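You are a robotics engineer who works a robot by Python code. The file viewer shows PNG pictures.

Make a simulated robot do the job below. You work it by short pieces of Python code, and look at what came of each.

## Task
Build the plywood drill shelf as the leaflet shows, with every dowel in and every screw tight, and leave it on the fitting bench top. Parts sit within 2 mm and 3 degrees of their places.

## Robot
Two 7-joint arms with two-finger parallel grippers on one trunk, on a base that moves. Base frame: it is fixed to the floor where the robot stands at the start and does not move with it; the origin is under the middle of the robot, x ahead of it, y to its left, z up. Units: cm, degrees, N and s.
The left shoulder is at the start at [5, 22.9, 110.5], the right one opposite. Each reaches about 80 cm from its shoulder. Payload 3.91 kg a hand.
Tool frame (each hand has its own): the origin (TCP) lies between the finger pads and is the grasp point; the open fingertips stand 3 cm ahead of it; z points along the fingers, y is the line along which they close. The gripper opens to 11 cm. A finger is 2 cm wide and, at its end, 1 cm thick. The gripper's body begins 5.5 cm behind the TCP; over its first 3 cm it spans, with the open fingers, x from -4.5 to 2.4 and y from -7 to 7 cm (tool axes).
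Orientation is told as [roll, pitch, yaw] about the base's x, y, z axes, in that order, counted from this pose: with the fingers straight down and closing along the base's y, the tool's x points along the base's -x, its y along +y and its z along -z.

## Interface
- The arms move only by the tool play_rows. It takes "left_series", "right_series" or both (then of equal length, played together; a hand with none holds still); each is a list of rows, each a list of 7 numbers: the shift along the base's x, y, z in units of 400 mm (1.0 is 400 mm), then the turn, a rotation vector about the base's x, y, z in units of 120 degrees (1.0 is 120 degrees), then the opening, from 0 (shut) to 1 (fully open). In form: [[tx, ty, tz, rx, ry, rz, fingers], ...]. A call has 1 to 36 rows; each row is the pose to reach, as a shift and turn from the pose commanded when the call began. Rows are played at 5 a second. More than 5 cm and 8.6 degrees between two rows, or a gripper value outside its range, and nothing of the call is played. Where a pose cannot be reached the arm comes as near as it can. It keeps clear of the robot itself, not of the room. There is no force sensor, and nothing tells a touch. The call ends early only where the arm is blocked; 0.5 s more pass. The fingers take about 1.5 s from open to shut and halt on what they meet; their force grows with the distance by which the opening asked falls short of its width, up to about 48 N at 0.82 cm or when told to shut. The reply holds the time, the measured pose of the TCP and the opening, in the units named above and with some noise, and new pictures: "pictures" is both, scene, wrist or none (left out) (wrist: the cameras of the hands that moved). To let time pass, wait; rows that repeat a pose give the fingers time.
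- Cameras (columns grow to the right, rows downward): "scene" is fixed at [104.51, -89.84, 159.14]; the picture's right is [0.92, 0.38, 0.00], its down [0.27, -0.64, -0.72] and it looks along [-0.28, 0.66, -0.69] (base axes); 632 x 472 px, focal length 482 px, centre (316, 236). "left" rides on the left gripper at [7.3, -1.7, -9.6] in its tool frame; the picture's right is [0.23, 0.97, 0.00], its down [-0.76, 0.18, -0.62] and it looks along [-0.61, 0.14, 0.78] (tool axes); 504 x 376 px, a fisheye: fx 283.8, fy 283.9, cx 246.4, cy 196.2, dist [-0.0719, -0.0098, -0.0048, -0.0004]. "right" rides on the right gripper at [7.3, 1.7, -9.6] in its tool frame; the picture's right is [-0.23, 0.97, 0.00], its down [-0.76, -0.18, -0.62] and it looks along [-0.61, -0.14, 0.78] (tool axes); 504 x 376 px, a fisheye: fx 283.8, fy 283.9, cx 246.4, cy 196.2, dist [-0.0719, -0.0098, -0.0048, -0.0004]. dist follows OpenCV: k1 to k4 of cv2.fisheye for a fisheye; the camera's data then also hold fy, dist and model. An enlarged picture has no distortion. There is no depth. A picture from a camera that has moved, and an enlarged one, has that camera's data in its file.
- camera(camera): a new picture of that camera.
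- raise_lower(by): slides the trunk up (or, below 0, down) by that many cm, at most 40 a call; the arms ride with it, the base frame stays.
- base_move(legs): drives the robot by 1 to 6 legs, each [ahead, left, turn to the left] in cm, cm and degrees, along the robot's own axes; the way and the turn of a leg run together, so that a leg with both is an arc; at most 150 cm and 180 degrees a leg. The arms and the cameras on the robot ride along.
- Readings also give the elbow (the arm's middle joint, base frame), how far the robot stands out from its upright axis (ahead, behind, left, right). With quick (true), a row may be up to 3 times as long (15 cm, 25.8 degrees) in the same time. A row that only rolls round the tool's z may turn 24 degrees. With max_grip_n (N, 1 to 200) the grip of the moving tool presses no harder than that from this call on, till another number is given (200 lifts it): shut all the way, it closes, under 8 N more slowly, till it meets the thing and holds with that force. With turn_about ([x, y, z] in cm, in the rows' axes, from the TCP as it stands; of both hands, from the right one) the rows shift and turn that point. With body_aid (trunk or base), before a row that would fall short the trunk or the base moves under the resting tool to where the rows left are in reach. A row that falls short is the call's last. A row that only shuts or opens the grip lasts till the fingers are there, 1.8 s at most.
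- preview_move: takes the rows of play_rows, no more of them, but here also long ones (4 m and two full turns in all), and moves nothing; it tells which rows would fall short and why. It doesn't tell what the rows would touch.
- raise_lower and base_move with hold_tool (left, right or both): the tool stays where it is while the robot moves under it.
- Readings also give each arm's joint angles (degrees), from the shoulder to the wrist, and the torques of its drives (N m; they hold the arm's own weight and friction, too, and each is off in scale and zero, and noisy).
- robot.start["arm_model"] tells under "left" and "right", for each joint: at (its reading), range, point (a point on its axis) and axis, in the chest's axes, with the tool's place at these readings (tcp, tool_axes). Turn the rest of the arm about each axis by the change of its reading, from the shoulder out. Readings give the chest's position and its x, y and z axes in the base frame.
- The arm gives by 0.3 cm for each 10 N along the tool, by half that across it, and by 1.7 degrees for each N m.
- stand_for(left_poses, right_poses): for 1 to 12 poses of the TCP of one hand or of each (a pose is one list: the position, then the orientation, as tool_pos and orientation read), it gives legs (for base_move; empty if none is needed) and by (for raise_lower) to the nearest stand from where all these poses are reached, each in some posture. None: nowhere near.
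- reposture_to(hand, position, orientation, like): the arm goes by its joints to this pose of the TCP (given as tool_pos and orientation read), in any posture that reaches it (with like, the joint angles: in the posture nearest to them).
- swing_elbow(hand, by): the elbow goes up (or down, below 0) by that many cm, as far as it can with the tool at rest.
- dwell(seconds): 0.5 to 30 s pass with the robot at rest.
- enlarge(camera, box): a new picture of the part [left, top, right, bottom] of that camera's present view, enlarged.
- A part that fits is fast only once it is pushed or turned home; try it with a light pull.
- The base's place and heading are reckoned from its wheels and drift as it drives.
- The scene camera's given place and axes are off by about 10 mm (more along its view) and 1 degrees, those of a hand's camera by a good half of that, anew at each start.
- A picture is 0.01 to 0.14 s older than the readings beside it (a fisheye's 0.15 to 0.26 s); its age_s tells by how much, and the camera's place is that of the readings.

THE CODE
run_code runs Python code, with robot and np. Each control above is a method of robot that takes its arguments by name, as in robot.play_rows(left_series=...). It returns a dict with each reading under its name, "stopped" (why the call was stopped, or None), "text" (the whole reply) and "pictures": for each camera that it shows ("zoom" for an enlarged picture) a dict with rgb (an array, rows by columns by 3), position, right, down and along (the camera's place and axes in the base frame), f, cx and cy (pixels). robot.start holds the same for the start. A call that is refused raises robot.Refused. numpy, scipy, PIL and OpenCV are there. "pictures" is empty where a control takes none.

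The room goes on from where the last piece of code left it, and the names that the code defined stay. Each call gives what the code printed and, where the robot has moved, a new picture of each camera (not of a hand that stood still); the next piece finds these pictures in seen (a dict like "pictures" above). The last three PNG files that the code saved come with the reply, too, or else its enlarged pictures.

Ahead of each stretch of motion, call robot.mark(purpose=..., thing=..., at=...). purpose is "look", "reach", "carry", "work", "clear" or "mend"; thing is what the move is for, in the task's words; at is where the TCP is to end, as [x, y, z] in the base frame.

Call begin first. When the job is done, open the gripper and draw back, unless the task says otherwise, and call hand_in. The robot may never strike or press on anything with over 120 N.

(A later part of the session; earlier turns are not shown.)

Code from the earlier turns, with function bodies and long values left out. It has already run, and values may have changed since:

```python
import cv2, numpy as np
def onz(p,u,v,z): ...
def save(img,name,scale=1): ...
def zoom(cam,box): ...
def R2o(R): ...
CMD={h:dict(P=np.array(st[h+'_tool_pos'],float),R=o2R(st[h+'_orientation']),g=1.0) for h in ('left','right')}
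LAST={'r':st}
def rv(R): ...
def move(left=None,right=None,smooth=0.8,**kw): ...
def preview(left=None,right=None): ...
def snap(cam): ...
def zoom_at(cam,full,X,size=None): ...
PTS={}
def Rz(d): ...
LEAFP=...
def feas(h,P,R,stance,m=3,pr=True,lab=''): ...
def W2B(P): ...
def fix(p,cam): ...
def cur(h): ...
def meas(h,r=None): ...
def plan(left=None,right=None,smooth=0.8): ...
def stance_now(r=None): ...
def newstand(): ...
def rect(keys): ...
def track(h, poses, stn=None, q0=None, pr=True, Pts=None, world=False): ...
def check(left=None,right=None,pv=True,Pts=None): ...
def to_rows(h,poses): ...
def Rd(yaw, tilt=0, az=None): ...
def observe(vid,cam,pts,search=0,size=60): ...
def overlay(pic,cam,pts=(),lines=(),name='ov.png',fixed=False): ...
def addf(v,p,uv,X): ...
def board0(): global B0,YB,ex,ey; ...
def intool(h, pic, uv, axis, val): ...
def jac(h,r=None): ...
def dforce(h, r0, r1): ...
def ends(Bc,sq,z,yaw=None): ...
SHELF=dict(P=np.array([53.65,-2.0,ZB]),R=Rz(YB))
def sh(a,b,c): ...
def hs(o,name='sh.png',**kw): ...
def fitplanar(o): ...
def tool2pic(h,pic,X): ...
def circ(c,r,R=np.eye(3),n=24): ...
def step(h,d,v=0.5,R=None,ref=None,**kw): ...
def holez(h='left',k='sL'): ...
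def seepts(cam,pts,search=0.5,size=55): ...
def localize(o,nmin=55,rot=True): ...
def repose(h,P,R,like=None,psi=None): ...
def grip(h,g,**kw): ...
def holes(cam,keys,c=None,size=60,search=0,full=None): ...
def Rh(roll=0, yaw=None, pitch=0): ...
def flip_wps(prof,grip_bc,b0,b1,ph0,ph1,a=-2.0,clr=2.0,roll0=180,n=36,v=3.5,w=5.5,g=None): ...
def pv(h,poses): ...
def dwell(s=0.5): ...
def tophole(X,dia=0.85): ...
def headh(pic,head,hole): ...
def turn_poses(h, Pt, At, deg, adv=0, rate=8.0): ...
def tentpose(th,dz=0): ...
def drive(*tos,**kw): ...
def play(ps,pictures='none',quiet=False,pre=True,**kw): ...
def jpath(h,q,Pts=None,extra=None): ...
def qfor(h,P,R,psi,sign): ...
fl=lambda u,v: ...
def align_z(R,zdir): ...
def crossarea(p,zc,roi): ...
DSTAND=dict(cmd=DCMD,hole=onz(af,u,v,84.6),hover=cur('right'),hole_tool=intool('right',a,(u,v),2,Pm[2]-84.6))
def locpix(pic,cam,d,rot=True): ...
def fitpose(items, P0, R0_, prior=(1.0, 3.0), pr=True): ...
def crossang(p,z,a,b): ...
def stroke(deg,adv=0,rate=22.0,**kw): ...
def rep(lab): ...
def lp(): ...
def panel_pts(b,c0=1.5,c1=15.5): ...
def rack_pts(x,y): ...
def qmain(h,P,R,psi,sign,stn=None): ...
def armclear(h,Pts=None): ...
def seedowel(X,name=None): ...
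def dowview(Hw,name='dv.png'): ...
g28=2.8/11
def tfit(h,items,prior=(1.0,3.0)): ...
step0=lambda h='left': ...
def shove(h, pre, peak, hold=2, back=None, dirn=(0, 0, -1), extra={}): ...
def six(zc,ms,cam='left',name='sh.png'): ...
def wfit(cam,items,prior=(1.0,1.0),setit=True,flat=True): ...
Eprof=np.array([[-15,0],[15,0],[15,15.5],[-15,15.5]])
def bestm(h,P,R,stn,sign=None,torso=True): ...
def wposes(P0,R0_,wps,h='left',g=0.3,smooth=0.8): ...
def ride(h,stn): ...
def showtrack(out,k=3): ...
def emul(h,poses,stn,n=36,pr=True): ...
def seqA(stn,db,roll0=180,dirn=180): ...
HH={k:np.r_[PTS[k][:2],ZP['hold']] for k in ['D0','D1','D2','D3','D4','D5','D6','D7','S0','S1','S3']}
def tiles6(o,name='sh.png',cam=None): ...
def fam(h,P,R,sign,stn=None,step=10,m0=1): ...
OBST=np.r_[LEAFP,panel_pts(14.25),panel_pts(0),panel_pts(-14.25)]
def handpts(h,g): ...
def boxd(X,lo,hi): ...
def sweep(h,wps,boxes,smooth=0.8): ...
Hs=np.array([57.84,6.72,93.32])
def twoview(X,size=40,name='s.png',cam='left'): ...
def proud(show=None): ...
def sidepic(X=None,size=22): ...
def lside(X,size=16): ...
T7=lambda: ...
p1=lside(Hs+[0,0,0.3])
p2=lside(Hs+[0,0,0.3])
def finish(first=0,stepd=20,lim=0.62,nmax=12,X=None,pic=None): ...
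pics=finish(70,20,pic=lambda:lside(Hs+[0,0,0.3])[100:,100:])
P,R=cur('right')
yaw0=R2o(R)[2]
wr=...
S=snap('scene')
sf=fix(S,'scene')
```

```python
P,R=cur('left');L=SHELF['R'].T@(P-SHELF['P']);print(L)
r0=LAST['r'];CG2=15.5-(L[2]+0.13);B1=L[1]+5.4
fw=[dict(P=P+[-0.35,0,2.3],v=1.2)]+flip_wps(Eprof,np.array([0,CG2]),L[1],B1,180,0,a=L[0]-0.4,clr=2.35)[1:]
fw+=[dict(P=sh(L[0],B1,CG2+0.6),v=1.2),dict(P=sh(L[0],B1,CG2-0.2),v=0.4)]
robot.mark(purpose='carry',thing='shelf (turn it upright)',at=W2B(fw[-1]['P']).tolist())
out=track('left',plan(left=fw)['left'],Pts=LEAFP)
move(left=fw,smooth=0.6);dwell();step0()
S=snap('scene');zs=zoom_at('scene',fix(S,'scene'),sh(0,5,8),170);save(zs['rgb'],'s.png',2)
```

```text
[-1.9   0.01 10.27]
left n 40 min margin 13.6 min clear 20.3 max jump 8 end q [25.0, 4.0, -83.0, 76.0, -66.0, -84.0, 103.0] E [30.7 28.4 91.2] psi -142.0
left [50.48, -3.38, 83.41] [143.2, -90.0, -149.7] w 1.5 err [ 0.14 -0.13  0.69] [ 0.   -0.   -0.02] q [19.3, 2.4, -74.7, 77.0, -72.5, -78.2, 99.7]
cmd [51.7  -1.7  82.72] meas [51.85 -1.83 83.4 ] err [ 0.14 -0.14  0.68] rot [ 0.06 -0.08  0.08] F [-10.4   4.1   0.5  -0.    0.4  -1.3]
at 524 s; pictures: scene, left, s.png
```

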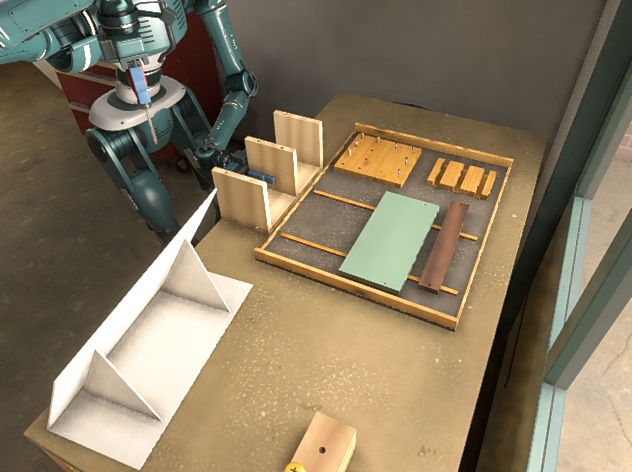

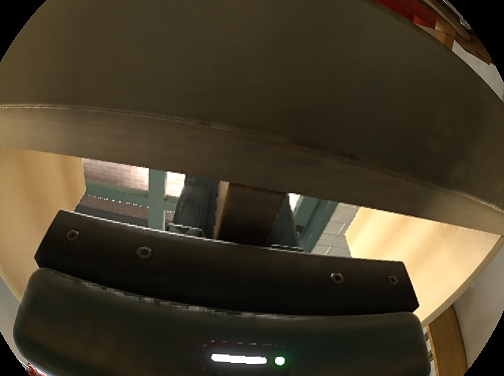

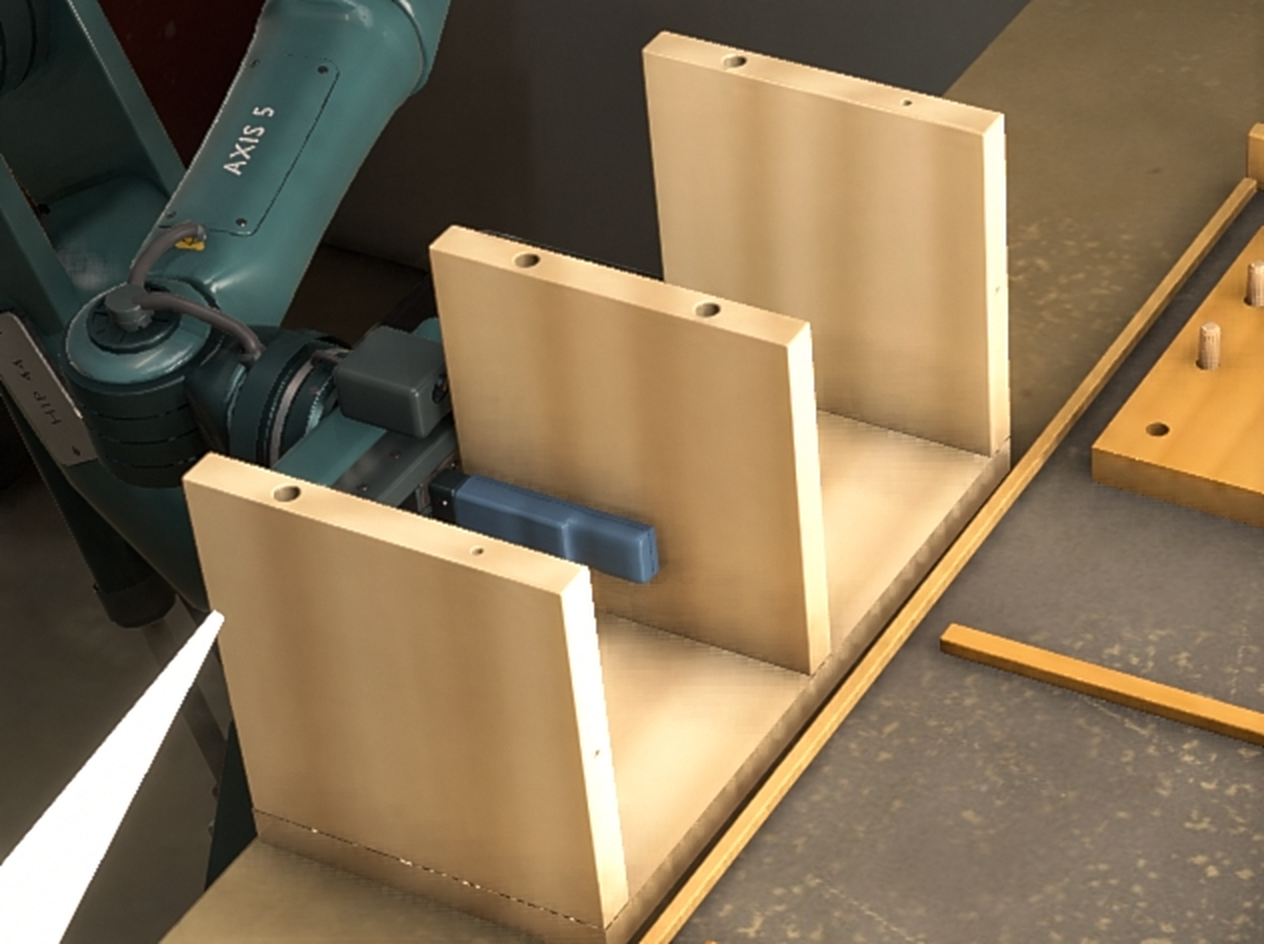

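```python
SHELF['P']=sh(0,5.4,0)
its=[(zs,(734/2,62/2),(-3.5,14.25,15.5)),(zs,(526/2,260/2),(-3.5,0,15.5)),(zs,(708/2,310/2),(3.5,0,15.5)),(zs,(287/2,494/2),(-3.5,-14.25,15.5)),(zs,(907/2,103/2),(3.5,14.25,15.5)),(zs,(478/2,551/2),(3.5,-14.25,15.5))]
sf=fix(zs,'scene');oo=[dict(M=np.array(m),X=onz(sf,*uv,93.32)) for p,uv,m in its]
Pn,Rn=fitplanar(oo);SHELF['P']=Pn;SHELF['R']=Rn;YS=rv(Rn)[2]
for a in oo: print((SHELF['R'].T@(a['X']-SHELF['P'])-a['M']).round(2))
boxE=[((-7,-15,0),(7,15,1.5)),((-7,-.75,0),(7,.75,15.5)),((-7,13.5,0),(7,15,15.5)),((-7,-15,0),(7,-13.5,15.5))]
RW=Rd(YS-120);P,R=cur('left');D=PTS['D1']+[-0.2,0,0]
wl=[dict(P=P+[-1.5,0,4],v=2.5),dict(P=sh(-5,0,17.5),R=Rh(180,pitch=15)),dict(P=sh(-4,2,23),R=Rz(-15)@Rh(180,pitch=50)),dict(P=np.array([63,14,100.5]),R=Rd(YS-75,10),g=g28),dict(P=D+[0,0.5,13],R=RW),dict(P=D+[0,0,5],v=3)]
sv=CMD['left']['g'];CMD['left']['g']=4/11
sweep('left',wl,boxE,0.6);out=track('left',plan(left=wl)['left'],Pts=OBST);showtrack(out,3);preview(left=wl);CMD['left']['g']=sv
for m in [(-3.5,-14.25),(-3.5,0),(3.5,0),(-3.5,14.25)]: feas('left',sh(*m,15.5+4),RW,stance_now())
```

```text
fit [53.7  -1.93] -4.16 res 0.096
[ 0.03 -0.09 -0.  ]
[-0.07  0.03 -0.  ]
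[-0.01  0.03 -0.  ]
[ 0.02 -0.03 -0.  ]
[ 0.03  0.01 -0.  ]
[-0.    0.06 -0.  ]
sweep [0.6, 1.2, 1.2, 1.2, 1.2, 1.3, 1.7, 2.3, 3.1, 3.8, 4.3, 4.3, 4.6, 5.5, 5.2, 4.7, 4.2, 3.7, 3.7, 3.7, 3.2, 3.1, 3.2, 3.8, 4.8, 5.9, 6.9, 5.3, 4.0, 3.9]
left n 30 min margin -0.4 min clear -1.4 max jump 11 end q [57.0, 25.0, -55.0, 67.0, 55.0, -95.0, -81.0] E [ 44.3  37.7 104.7] psi -122.0
[51.0, -2.0, 84.0] [19.0, 3.0, -75.0, 79.0, -72.0, -79.0, 99.0] [28.0, 29.0, 90.0] -152.0 -1.0 2
[49.0, -2.0, 93.0] [18.0, 3.0, -70.0, 104.0, -57.0, -86.0, 72.0] [28.0, 29.0, 90.0] -158.0 -1.4 11
[49.0, -1.0, 98.0] [22.0, 0.0, -59.0, 118.0, -32.0, -96.0, 49.0] [30.0, 27.0, 91.0] -160.0 2.0 9
[50.0, 1.0, 101.0] [26.0, -6.0, -44.0, 120.0, -12.0, -110.0, 31.0] [31.0, 24.0, 93.0] -166.0 4.5 6
[54.0, 4.0, 101.0] [35.0, 1.0, -35.0, 117.0, 9.0, -115.0, 16.0] [36.0, 27.0, 95.0] -160.0 6.6 8
[58.0, 9.0, 101.0] [49.0, 17.0, -41.0, 108.0, 38.0, -112.0, 8.0] [42.0, 34.0, 101.0] -140.0 5.3 8
[62.0, 13.0, 101.0] [60.0, 25.0, -48.0, 96.0, 52.0, -109.0, -12.0] [45.0, 38.0, 106.0] -128.0 3.8 7
[64.0, 15.0, 99.0] [63.0, 28.0, -51.0, 87.0, 58.0, -107.0, -37.0] [45.0, 39.0, 108.0] -124.0 4.2 9
[66.0, 18.0, 96.0] [64.0, 29.0, -53.0, 79.0, 60.0, -104.0, -63.0] [45.0, 39.0, 108.0] -122.0 5.9 8
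[67.0, 19.0, 91.0] [60.0, 27.0, -54.0, 71.0, 58.0, -100.0, -80.0] [45.0, 38.0, 106.0] -122.0 6.7 3
[67.0, 19.0, 87.0] [57.0, 25.0, -55.0, 67.0, 55.0, -95.0, -81.0] [44.0, 38.0, 105.0] -122.0 4.4 2
every row is in reach
 left psi -105.0 -80.0 6 best -95.0 [85.0, -19.0, -88.0, 51.0, 84.0, -89.0, -42.0] m 4 E [ 43.  14. 117.]
 left psi -125.0 -25.0 21 best -80.0 [94.0, 9.0, -100.0, 89.0, 94.0, -80.0, -34.0] m 32 E [ 49.  28. 121.]
 left psi -135.0 -30.0 22 best -85.0 [90.0, 6.0, -96.0, 72.0, 92.0, -84.0, -47.0] m 29 E [ 48.  26. 119.]
 left psi -120.0 -40.0 17 best -80.0 [97.0, 35.0, -103.0, 109.0, 92.0, -79.0, -39.0] m 35 E [ 47.  42. 122.]
at 524 s; pictures: scene
```

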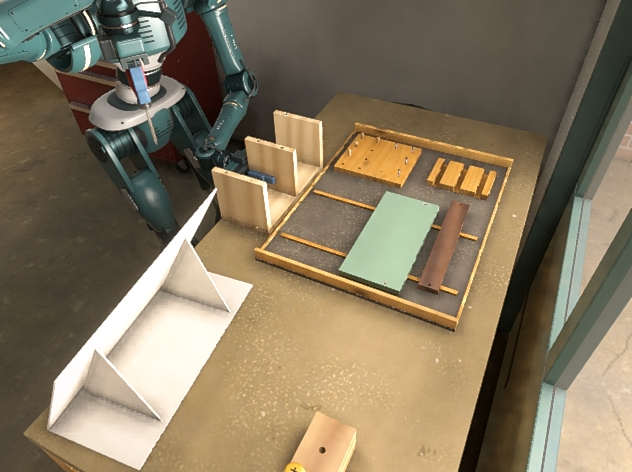

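```python
for dz in (1.5,3,6.5,8): feas('left',sh(-3.5,-14.25,15.5+dz),RW,stance_now())
robot.mark(purpose='clear',thing='shelf',at=W2B(sh(-5,0,18)).tolist())
move(left=dict(P=P+[0,0,0.45],g=4/11,n=2),quiet=True)
robot.mark(purpose='reach',thing='dowel',at=W2B(D+[0,0,1.8]).tolist())
move(left=wl,smooth=0.6);dwell();armclear('left')
o=seepts('left',[(k,HH[k],0.8) for k in ('D5','D6')]+[('S1',HH['S1'],0.4)],search=0.5,size=60);tiles6(o)
z=zoom('left',[200,90,300,190]);save(overlay(z,'left',[PTS['D1']],name=None),'g.png')
```

```text
left psi -105.0 -85.0 5 best -95.0 [82.0, -20.0, -90.0, 50.0, 83.0, -87.0, -42.0] m 3 E [ 43.  13. 116.]
 left psi -105.0 -80.0 6 best -95.0 [84.0, -19.0, -89.0, 51.0, 84.0, -89.0, -42.0] m 4 E [ 43.  14. 116.]
 left psi -105.0 -75.0 7 best -90.0 [90.0, -19.0, -90.0, 52.0, 90.0, -90.0, -42.0] m 4 E [ 43.  14. 119.]
 left psi -105.0 -75.0 7 best -90.0 [91.0, -19.0, -89.0, 52.0, 90.0, -91.0, -42.0] m 4 E [ 43.  14. 120.]
left [67.04, 16.26, 86.98] [0.2, -0.2, -126.4] w 2.77 err [ 0.14 -0.02  0.04] [-0.28 -0.04  0.18] q [61.9, 27.8, -64.0, 67.5, 62.9, -90.8, -78.6]
elbow [ 45.2  38.5 106.3] clear 4.5
left D5 72 [72.63 18.   80.31] d [ 0.01 -0.19  0.  ]
left D6 72 [72.92 22.69 80.31] d [-0.02 -0.15  0.  ]
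left S1 72 [78.76 19.91 80.31] d [ 0.14 -0.22  0.  ]
at 531 s; pictures: scene, left, sh.png, g.png
```

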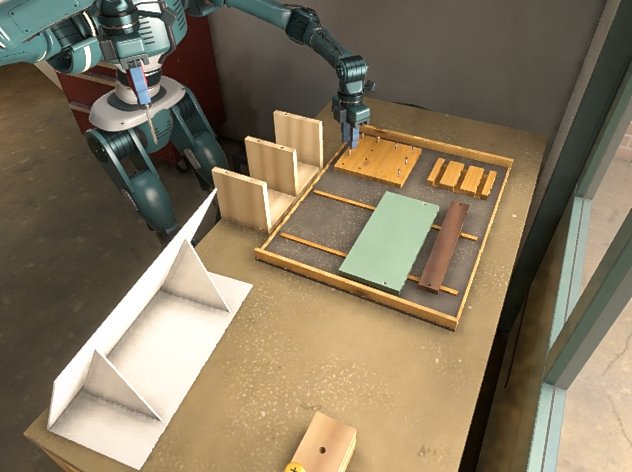

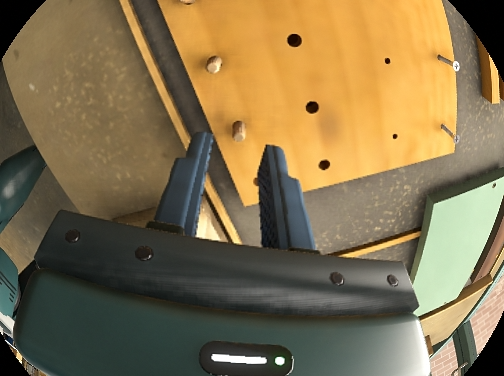

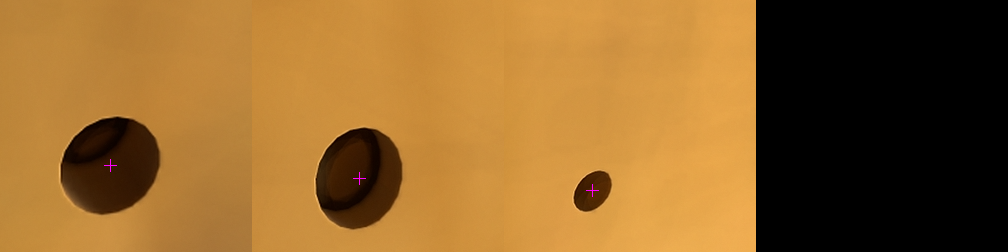

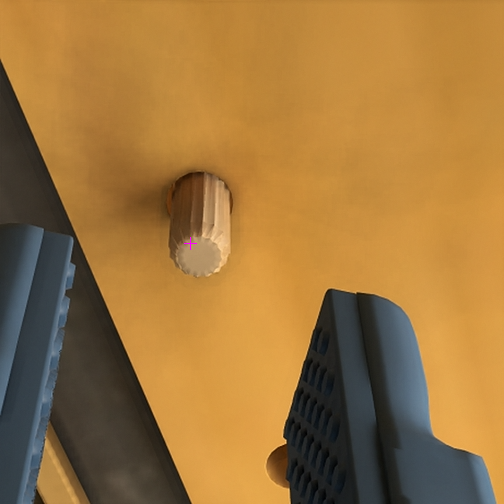

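```python
Pm,Rm=meas('left');dt=intool('left',z,(198,258),2,Pm[2]-81.94);print(dt)
P,R=cur('left');G=P+R@(dt-np.array([0.03,0.07,1.75]));DOFF=G-PTS['D1'];print(DOFF)
move(left=[dict(P=G,v=1.5),dict(g=0.0,n=3)],smooth=0.3,quiet=True);print(LAST['r']['left_width'])
H=sh(-3.5,14.25,15.5);HOFF=np.array([-0.05,0,0])
robot.mark(purpose='carry',thing='dowel',at=W2B(H+[0,0,3.0]).tolist())
wl=[dict(P=G+[0,0,3.5],v=1.6),dict(P=G+[-1,0,12]),dict(P=np.array([60,16,100.5])),dict(P=H+HOFF+[1,0.3,7.2]),dict(P=H+HOFF+[0,0,6.0],v=1.3)]
sweep('left',wl,boxE)
move(left=wl);dwell();r0=LAST['r'];z=dowview(H)
```

```text
[0.02 0.13 5.04]
[-0.16 -0.04  1.71]
0.66
sweep [3.9, 3.9, 3.8, 4.1, 5.9, 4.2, 3.8, 4.0, 4.1, 3.5, 3.0]
left [50.58, 10.89, 99.36] [0.2, -0.3, -126.4] w 0.66 err [ 0.15 -0.1   0.04] [-0.36  0.02  0.18] q [76.0, 34.7, -75.0, 109.6, 81.4, -100.1, -39.8]
at 541 s; pictures: scene, left, dv.png
```

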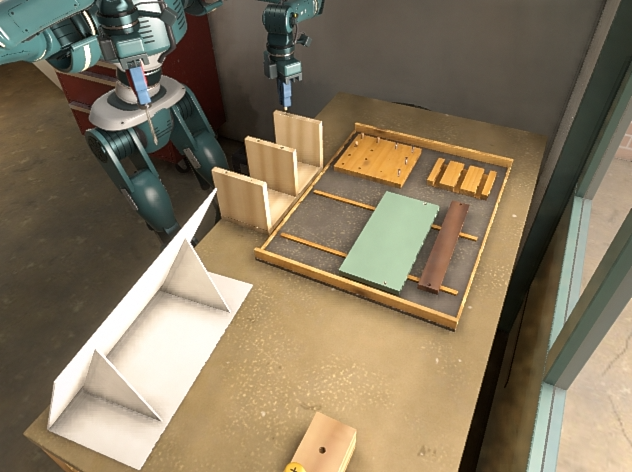

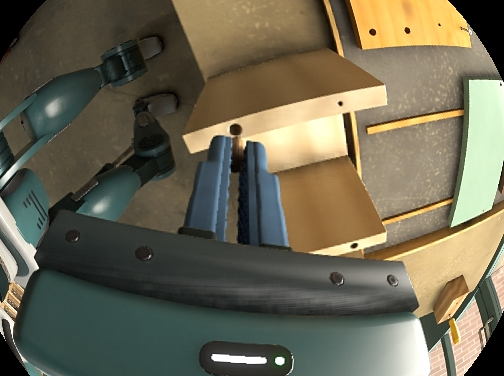

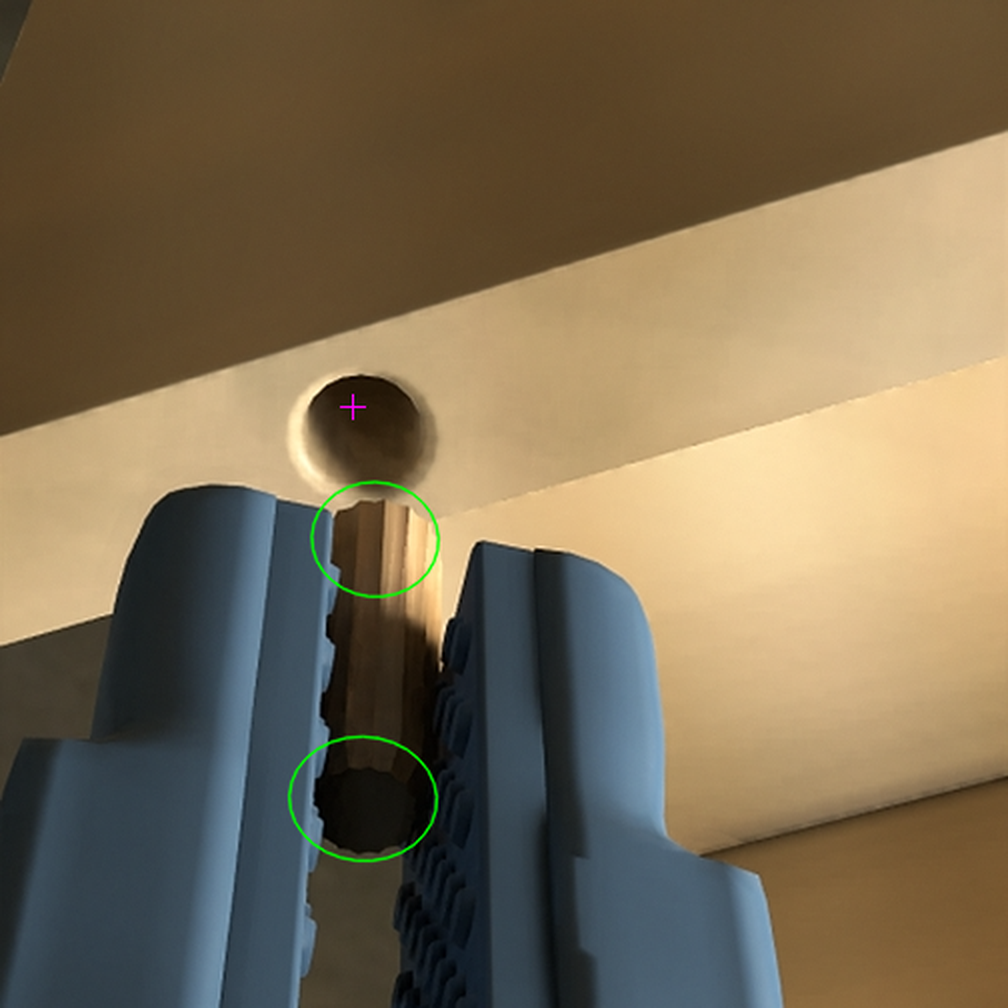

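```python
def dowel_in(z,huv,duv,H,zt=1.7):
    global r0
    Pm,Rm=meas('left');ht=intool('left',z,(huv[0]/2,huv[1]/2),2,Pm[2]-93.32);dt=intool('left',z,(duv[0]/2,duv[1]/2),2,zt)
    d=Rm@np.array([ht[0]-dt[0],ht[1]-dt[1],0]);print(ht,dt,d);assert np.abs(d).max()<0.45
    P,R=cur('left');ez_=Pm[2]-P[2];P=P+d*[1,1,0];r0=LAST['r']
    robot.mark(purpose='work',thing='dowel',at=W2B(H+[0,0,4.0]).tolist())
    move(left=[dict(P=P+[0,0,-0.7],v=0.6),dict(P=np.r_[P[:2],93.32-1.15+zt+3-0.9-ez_],v=0.55)],smooth=0.3,quiet=True);step0()
    return P+R@np.array([dt[0],dt[1]-0.05,0])*[1,1,0],ez_
def dowel_home(Pxy,ez_,F=2.05):
    P,R=cur('left');zf=lambda zz:np.r_[Pxy[:2],zz-ez_]
    move(left=[dict(P=P+[0,0,0.8],v=1.0),dict(g=1.7/11,n=1.5),dict(P=zf(98.75),v=1.5),dict(g=0.0,n=2),dict(P=zf(97.32-F),v=0.75)],smooth=0.25,quiet=True);dwell();step0()
Pxy,ez_=dowel_in(z,(363,436),(372,812),H)
z=dowview(H)
```

```text
[ 0.04 -0.11  6.04] [-0.07  0.07  1.7 ] [-0.09  0.2  -0.  ]
cmd [51.1  12.74 95.93] meas [51.27 12.51 96.5 ] err [ 0.17 -0.23  0.57] rot [-0.28 -0.05  0.08] F [ -2.4   1.1 -10.   -0.1  -0.4   0. ]
at 543 s; pictures: scene, left, dv.png
```

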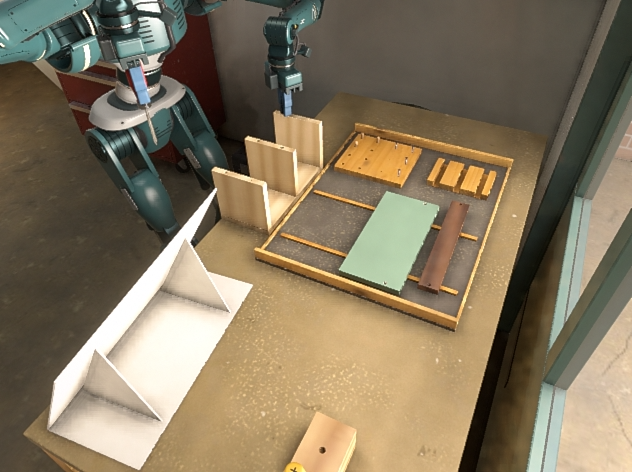

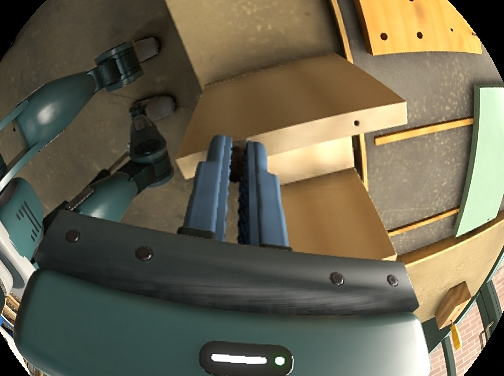

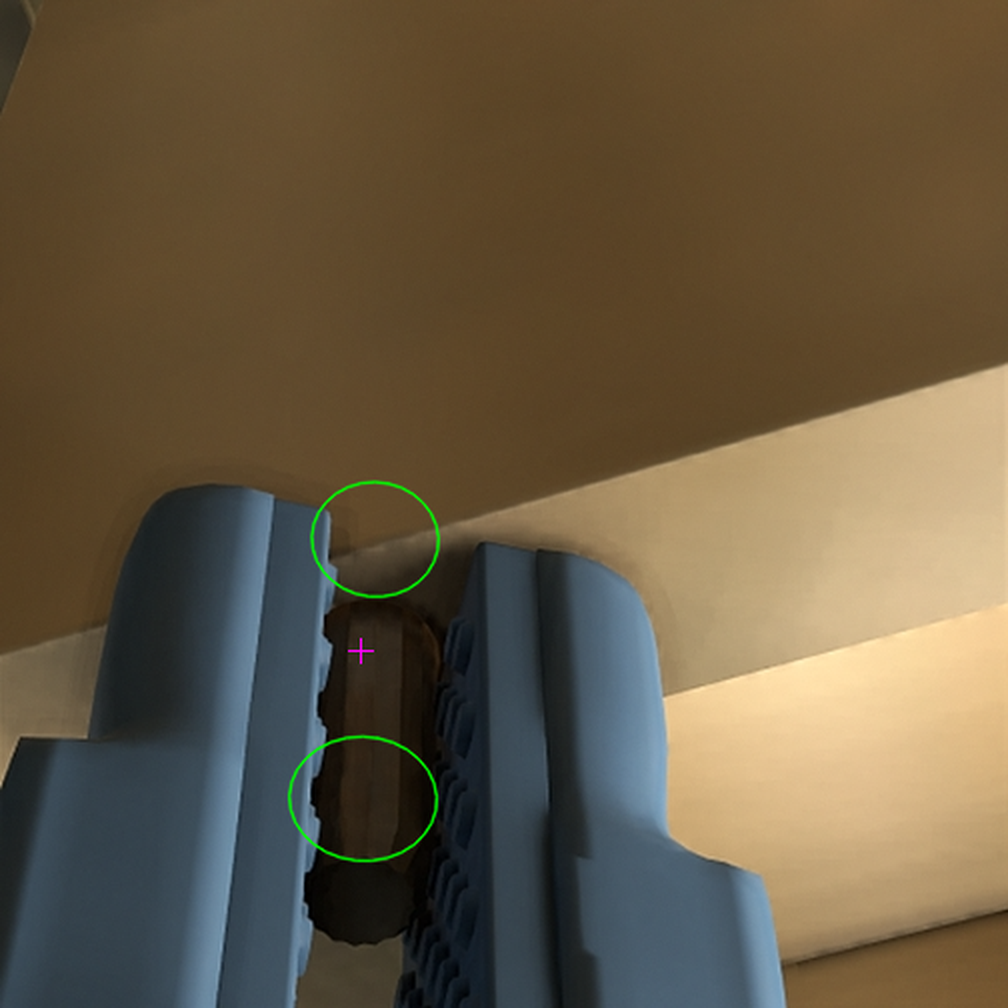

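```python
def dowel_home(Pxy,ez_,F=2.1):
    P,R=cur('left');zf=lambda zz:np.r_[Pxy[:2],zz-ez_];un=max(0,meas('left')[0][2]-P[2]-ez_)
    move(left=[dict(P=P+[0,0,un+0.05],v=1.0),dict(g=1.7/11,n=1.5),dict(P=zf(99.0),v=1.6),dict(g=0.0,n=2),dict(P=zf(97.32-F),v=0.8)],smooth=0.25,quiet=True);dwell();step0()
dowel_home(Pxy,ez_)
S=snap('scene');zs=zoom_at('scene',fix(S,'scene'),H+[0,0,1],40);save(zs['rgb'],'s.png')
z=zoom('left',[200,90,300,190]);save(z['rgb'],'g.png')
```

```text
cmd [51.08 12.66 95.18] meas [51.21 12.55 97.53] err [ 0.13 -0.11  2.35] rot [-0.42 -0.8  -0.02] F [  1.6  -5.5 -40.9   0.3  -0.2   0.1]
at 547 s; pictures: scene, left, s.png, g.png
```

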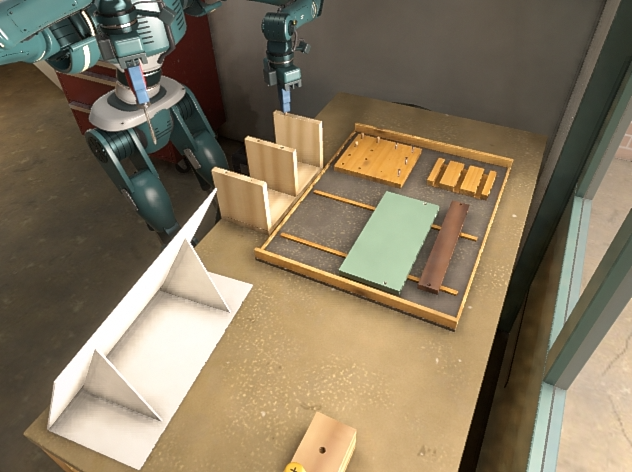

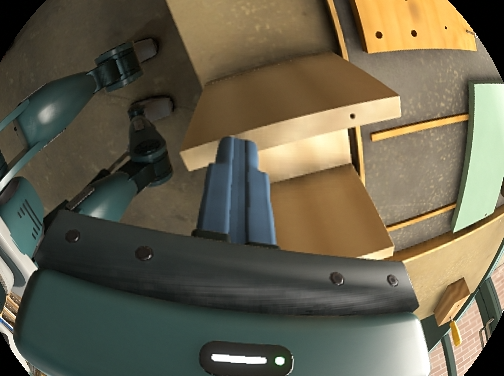

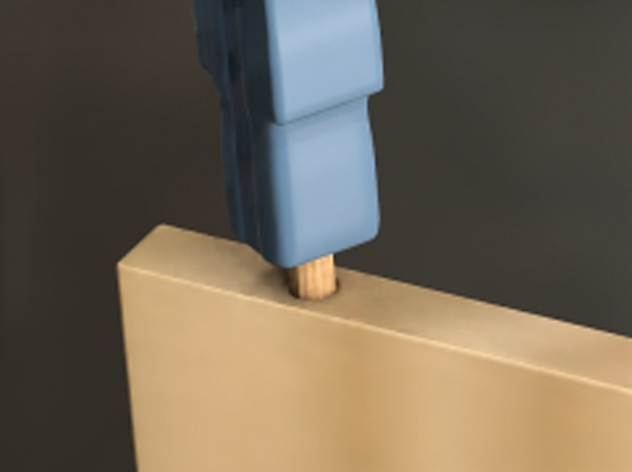

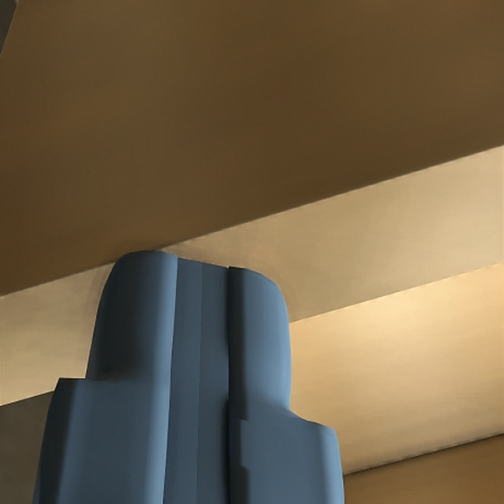

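```python
step('left',[0,0,-0.45],v=0.45,ref=r0);dwell();step0()
S=snap('scene');zs2=zoom_at('scene',fix(S,'scene'),H+[0,0,1],40);save(np.concatenate([zs['rgb'],zs2['rgb']],1),'s.png')
```

```text
left cmd [51.08 12.66 94.73] meas [51.09 12.53 97.39] err [ 0.01 -0.13  2.66] rot [-0.48 -0.88 -0.02] w 0.01 F [ -0.4  -3.5 -45.4]
cmd [51.08 12.66 94.73] meas [51.1  12.53 97.39] err [ 0.02 -0.13  2.66] rot [-0.43 -1.16 -0.02] F [  0.6  -5.4 -45.2   0.1  -0.5   0.1]
at 548 s; pictures: scene, s.png
```

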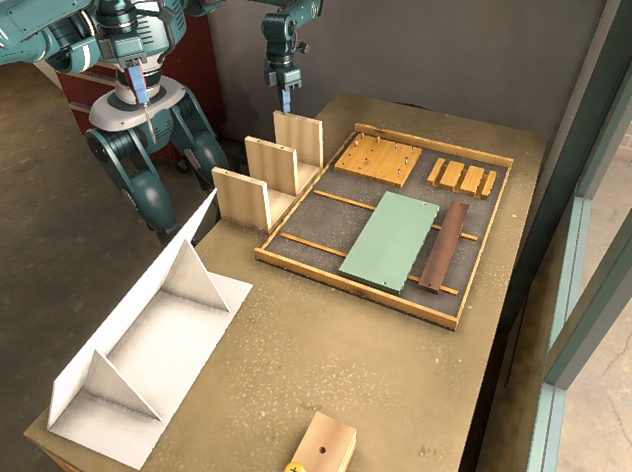

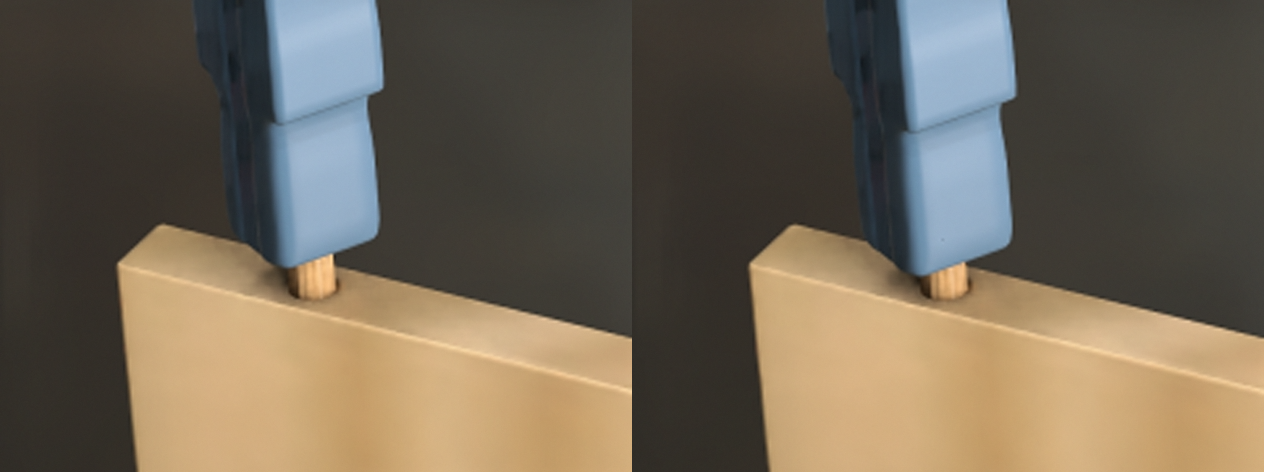

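```python
step('left',[0,0,-0.27],v=0.4,ref=r0)
S=snap('scene');zs3=zoom_at('scene',fix(S,'scene'),H+[0,0,1],40)
P,R=cur('left');G=PTS['D2']+DOFF
robot.mark(purpose='reach',thing='dowel',at=W2B(G).tolist())
wl=[dict(P=P+[0,0,4.3],v=2.5),dict(P=np.array([60,19,99.5]),g=g28),dict(P=G+[-0.5,0,8]),dict(P=G+[0,0,3.0],v=2.5),dict(P=G,v=1.5)]
sweep('left',wl,boxE)
move(left=wl,smooth=0.6);dwell()
S=snap('scene');zs4=zoom_at('scene',fix(S,'scene'),H+[0,0,1],40);save(np.concatenate([zs3['rgb'],overlay(zs4,'scene',[H,H+[0,0,1]],name=None)],1),'s.png')
z=dowview(PTS['D2'])
```

```text
left cmd [51.08 12.66 94.46] meas [51.09 12.52 97.39] err [ 0.01 -0.14  2.93] rot [-0.43 -1.16 -0.02] w 0.01 F [  1.5  -5.7 -50.8]
sweep [-0.5, -0.0, 1.8, 2.6, 3.5, 4.7, 6.2, 7.9, 7.8, 7.6, 7.7, 7.7, 7.7]
left [67.66, 20.86, 83.63] [-0.2, -0.1, -126.6] w 2.79 err [ 0.21 -0.01 -0.02] [ 0.04  0.22 -0.02] q [65.9, 34.0, -78.5, 65.4, 73.0, -79.9, -81.6]
at 552 s; pictures: scene, right, left, s.png, dv.png
```

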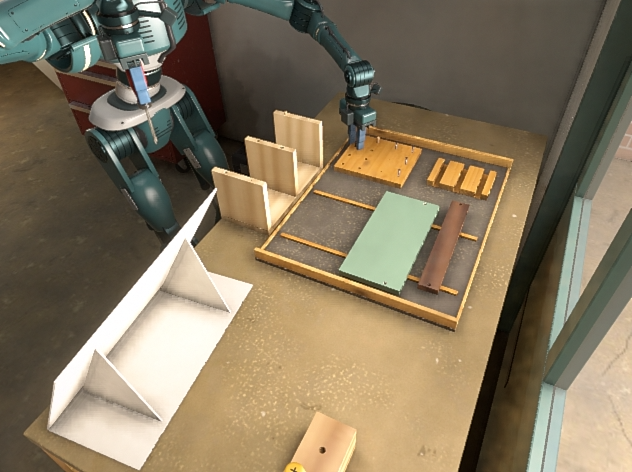

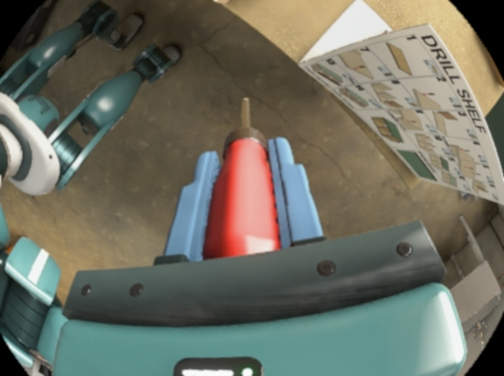

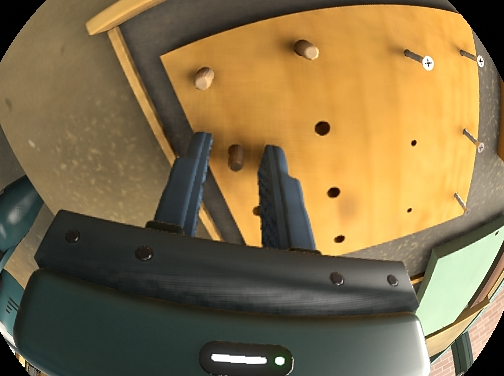

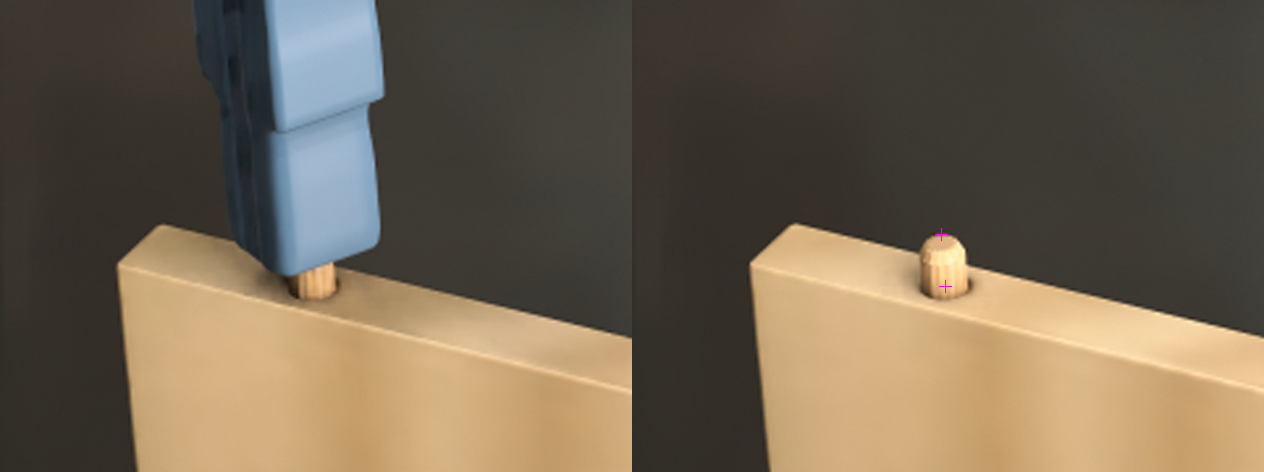

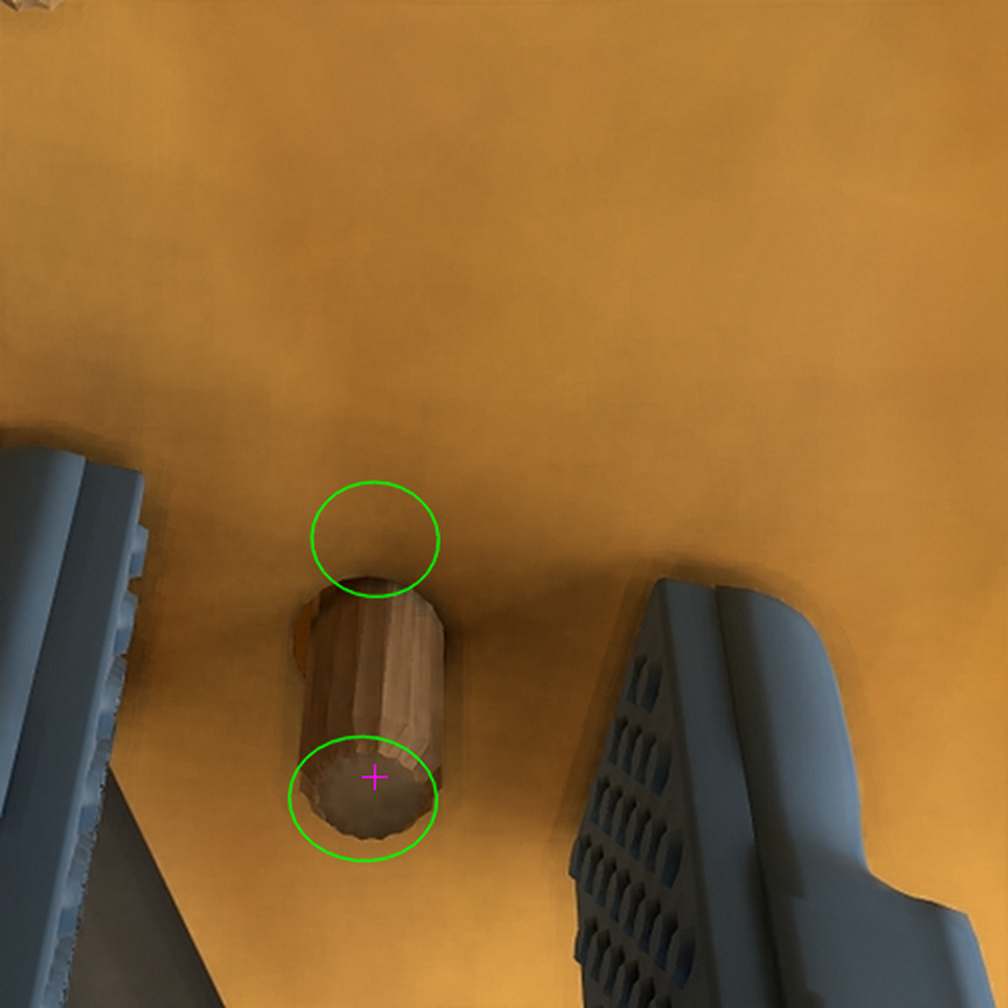

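```python
def fetch_to(H):
    global r0
    G,_=cur('left');grip('left',0.0)
    robot.mark(purpose='carry',thing='dowel',at=W2B(H+[0,0,3.0]).tolist())
    u=(H-G)*[1,1,0];u/=np.linalg.norm(u)
    wl=[dict(P=G+[0,0,3.5],v=1.6),dict(P=G+[0,0,9]+u*1.5),dict(P=np.r_[(G+u*9)[:2],101.0]),dict(P=H+HOFF-u*1.5+[0,0,7.3]),dict(P=H+HOFF+[0,0,6.0],v=1.3)]
    sweep('left',wl,boxE)
    move(left=wl);dwell();r0=LAST['r'];return dowview(H)
HOFF=np.array([-0.12,0.15,0]);H=sh(3.5,0,15.5);z=fetch_to(H)
```

```text
left [67.66, 20.87, 83.67] [-0.2, -0.1, -126.6] w 0.59 err [0.21 0.   0.02] [ 0.04  0.22 -0.02] q [65.9, 34.0, -78.5, 65.5, 72.9, -79.9, -81.5]
sweep [7.7, 7.7, 7.4, 7.1, 7.3, 5.7, 4.6, 4.2, 4.5, 4.8, 5.0, 4.0, 3.4, 3.0]
left [55.74, -4.01, 99.24] [-0.3, 0.0, -126.5] w 0.59 err [ 0.05 -0.2  -0.08] [0.18 0.24 0.08] q [79.9, 5.9, -76.8, 72.2, 76.8, -98.5, -48.2]
at 556 s; pictures: scene, left, dv.png
```

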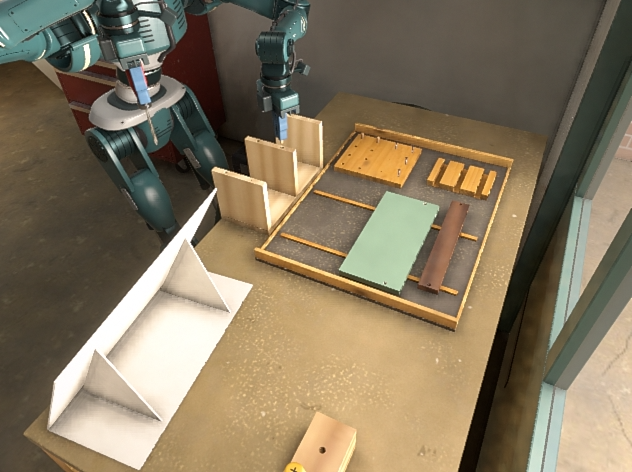

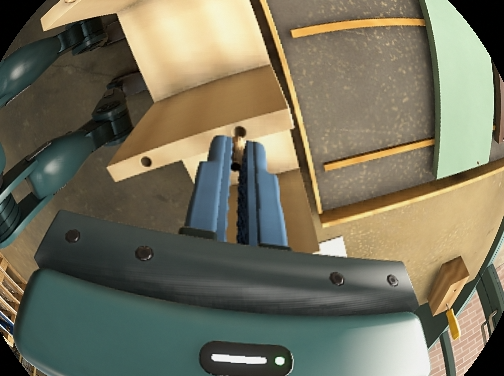

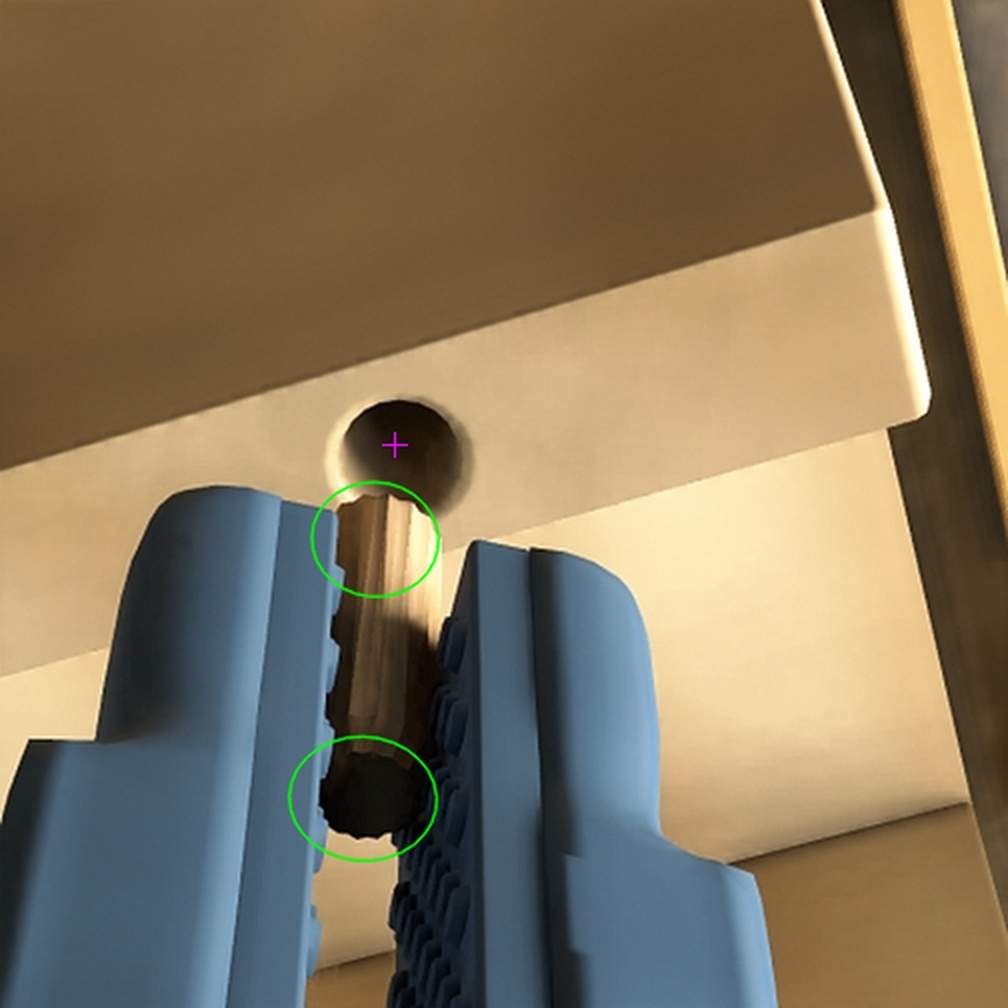

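```python
Pxy,ez_=dowel_in(z,(399,461),(376,797),H)
dowel_home(Pxy,0.0,F=2.65)
def goto_dowel(k,H):
    P,R=cur('left');G=PTS[k]+DOFF
    robot.mark(purpose='reach',thing='dowel',at=W2B(G).tolist())
    u=(G-P)*[1,1,0];u/=np.linalg.norm(u)
    wl=[dict(P=np.r_[P[:2],99.2],v=2.6),dict(P=np.r_[(G-u*10)[:2],99.3],g=g28),dict(P=G+[0,0,8]-u*0.5),dict(P=G+[0,0,3.0],v=2.5),dict(P=G,v=1.5)]
    sweep('left',wl,boxE)
    move(left=wl,smooth=0.6);dwell()
    S=snap('scene');zs=zoom_at('scene',fix(S,'scene'),H+[0,0,1],40);save(overlay(zs,'scene',[H,H+[0,0,1]],name=None),'s.png')
    return dowview(PTS[k])
assert meas('left')[0][2]<97.5
z=goto_dowel('D3',H)
```

```text
[-0.03  0.15  5.94] [0.03 0.07 1.7 ] [ 0.03 -0.09 -0.  ]
cmd [57.1  -2.13 96.03] meas [57.12 -2.15 96.93] err [ 0.03 -0.02  0.9 ] rot [-0.14 -0.03 -0.02] F [ -0.9  -2.1 -15.4   0.1  -0.3   0.1]
cmd [57.13 -2.12 94.67] meas [57.27 -2.42 97.27] err [ 0.14 -0.31  2.6 ] rot [-0.62 -0.91 -0.12] F [ -0.   -4.3 -44.2   0.4  -0.1   0. ]
sweep [-0.4, 0.3, 2.1, 3.2, 3.6, 2.9, 2.9, 4.0, 6.4, 9.1, 10.4, 11.1, 11.5, 11.6, 11.7, 11.7]
left [67.97, 25.4, 83.72] [-0.2, 0.3, -126.7] w 2.75 err [ 0.01 -0.13  0.07] [ 0.36 -0.02 -0.12] q [65.7, 39.5, -78.8, 66.7, 74.3, -78.6, -85.8]
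at 566 s; pictures: scene, left, s.png, dv.png
```

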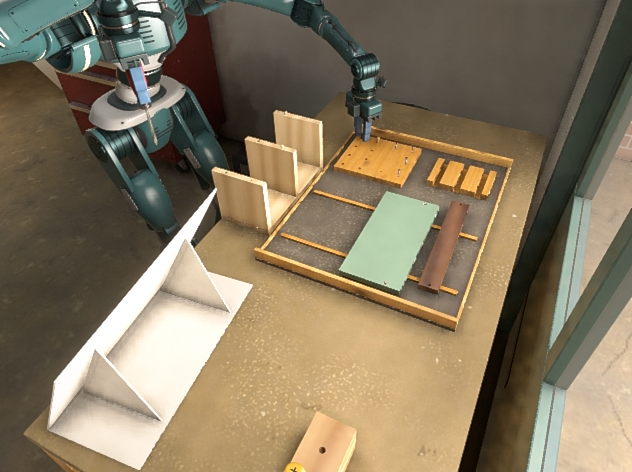

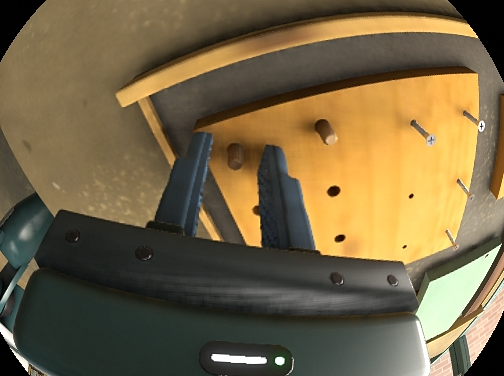

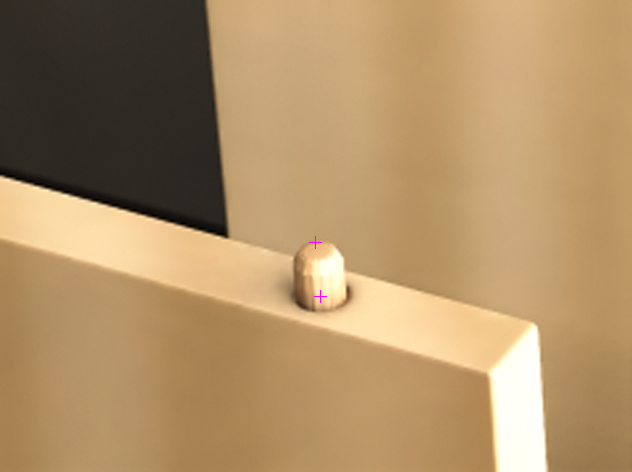

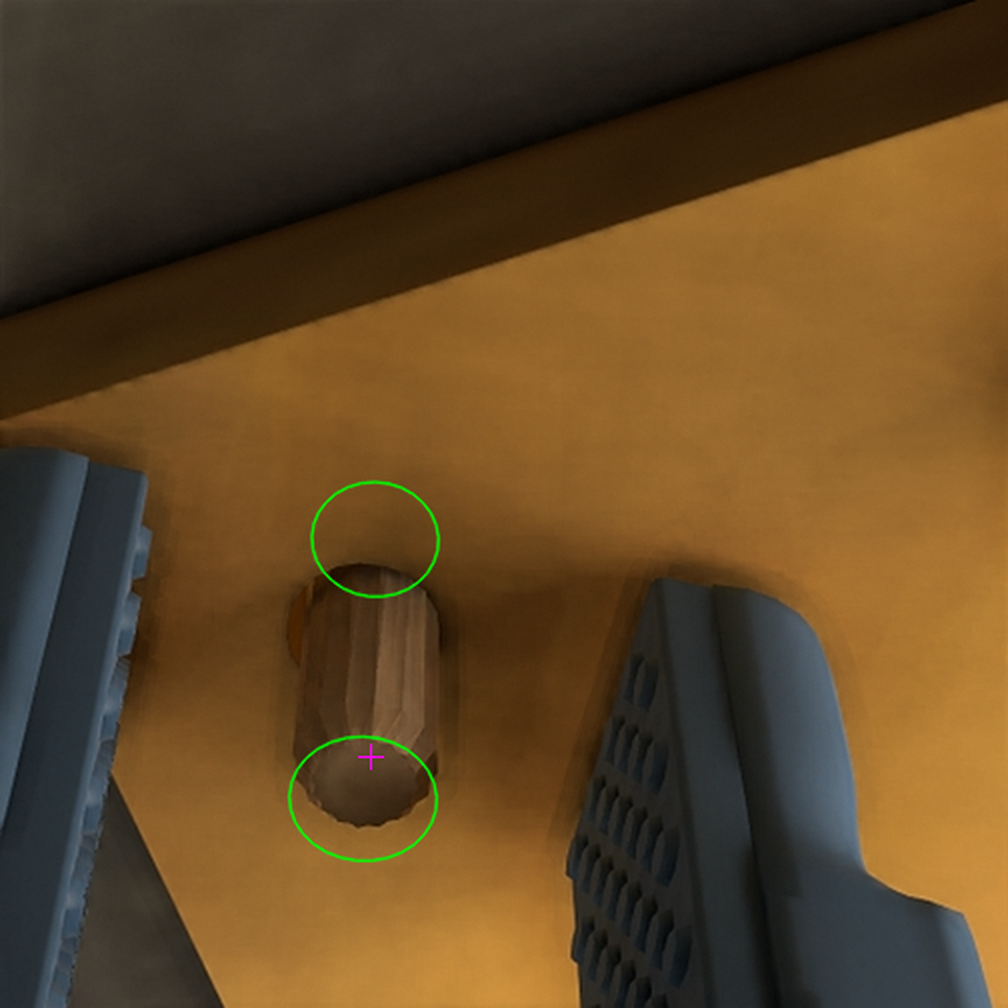

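```python
H=sh(-3.5,0,15.5);HOFF=np.array([-0.1,0.06,0]);z=fetch_to(H)
```

```text
left [67.96, 25.41, 83.74] [-0.2, 0.3, -126.7] w 0.63 err [-0.   -0.12  0.09] [ 0.36 -0.02 -0.12] q [65.7, 39.5, -78.8, 66.8, 74.4, -78.6, -85.7]
sweep [11.7, 11.7, 11.3, 10.9, 10.7, 9.1, 7.2, 5.3, 4.6, 4.5, 4.7, 5.1, 4.1, 3.4, 3.0]
left [48.9, -3.12, 99.34] [-0.1, -0.1, -126.8] w 0.63 err [ 0.15 -0.02  0.02] [-0.02  0.14 -0.22] q [79.6, 9.0, -78.6, 89.0, 79.5, -99.5, -34.6]
at 571 s; pictures: scene, left, dv.png
```

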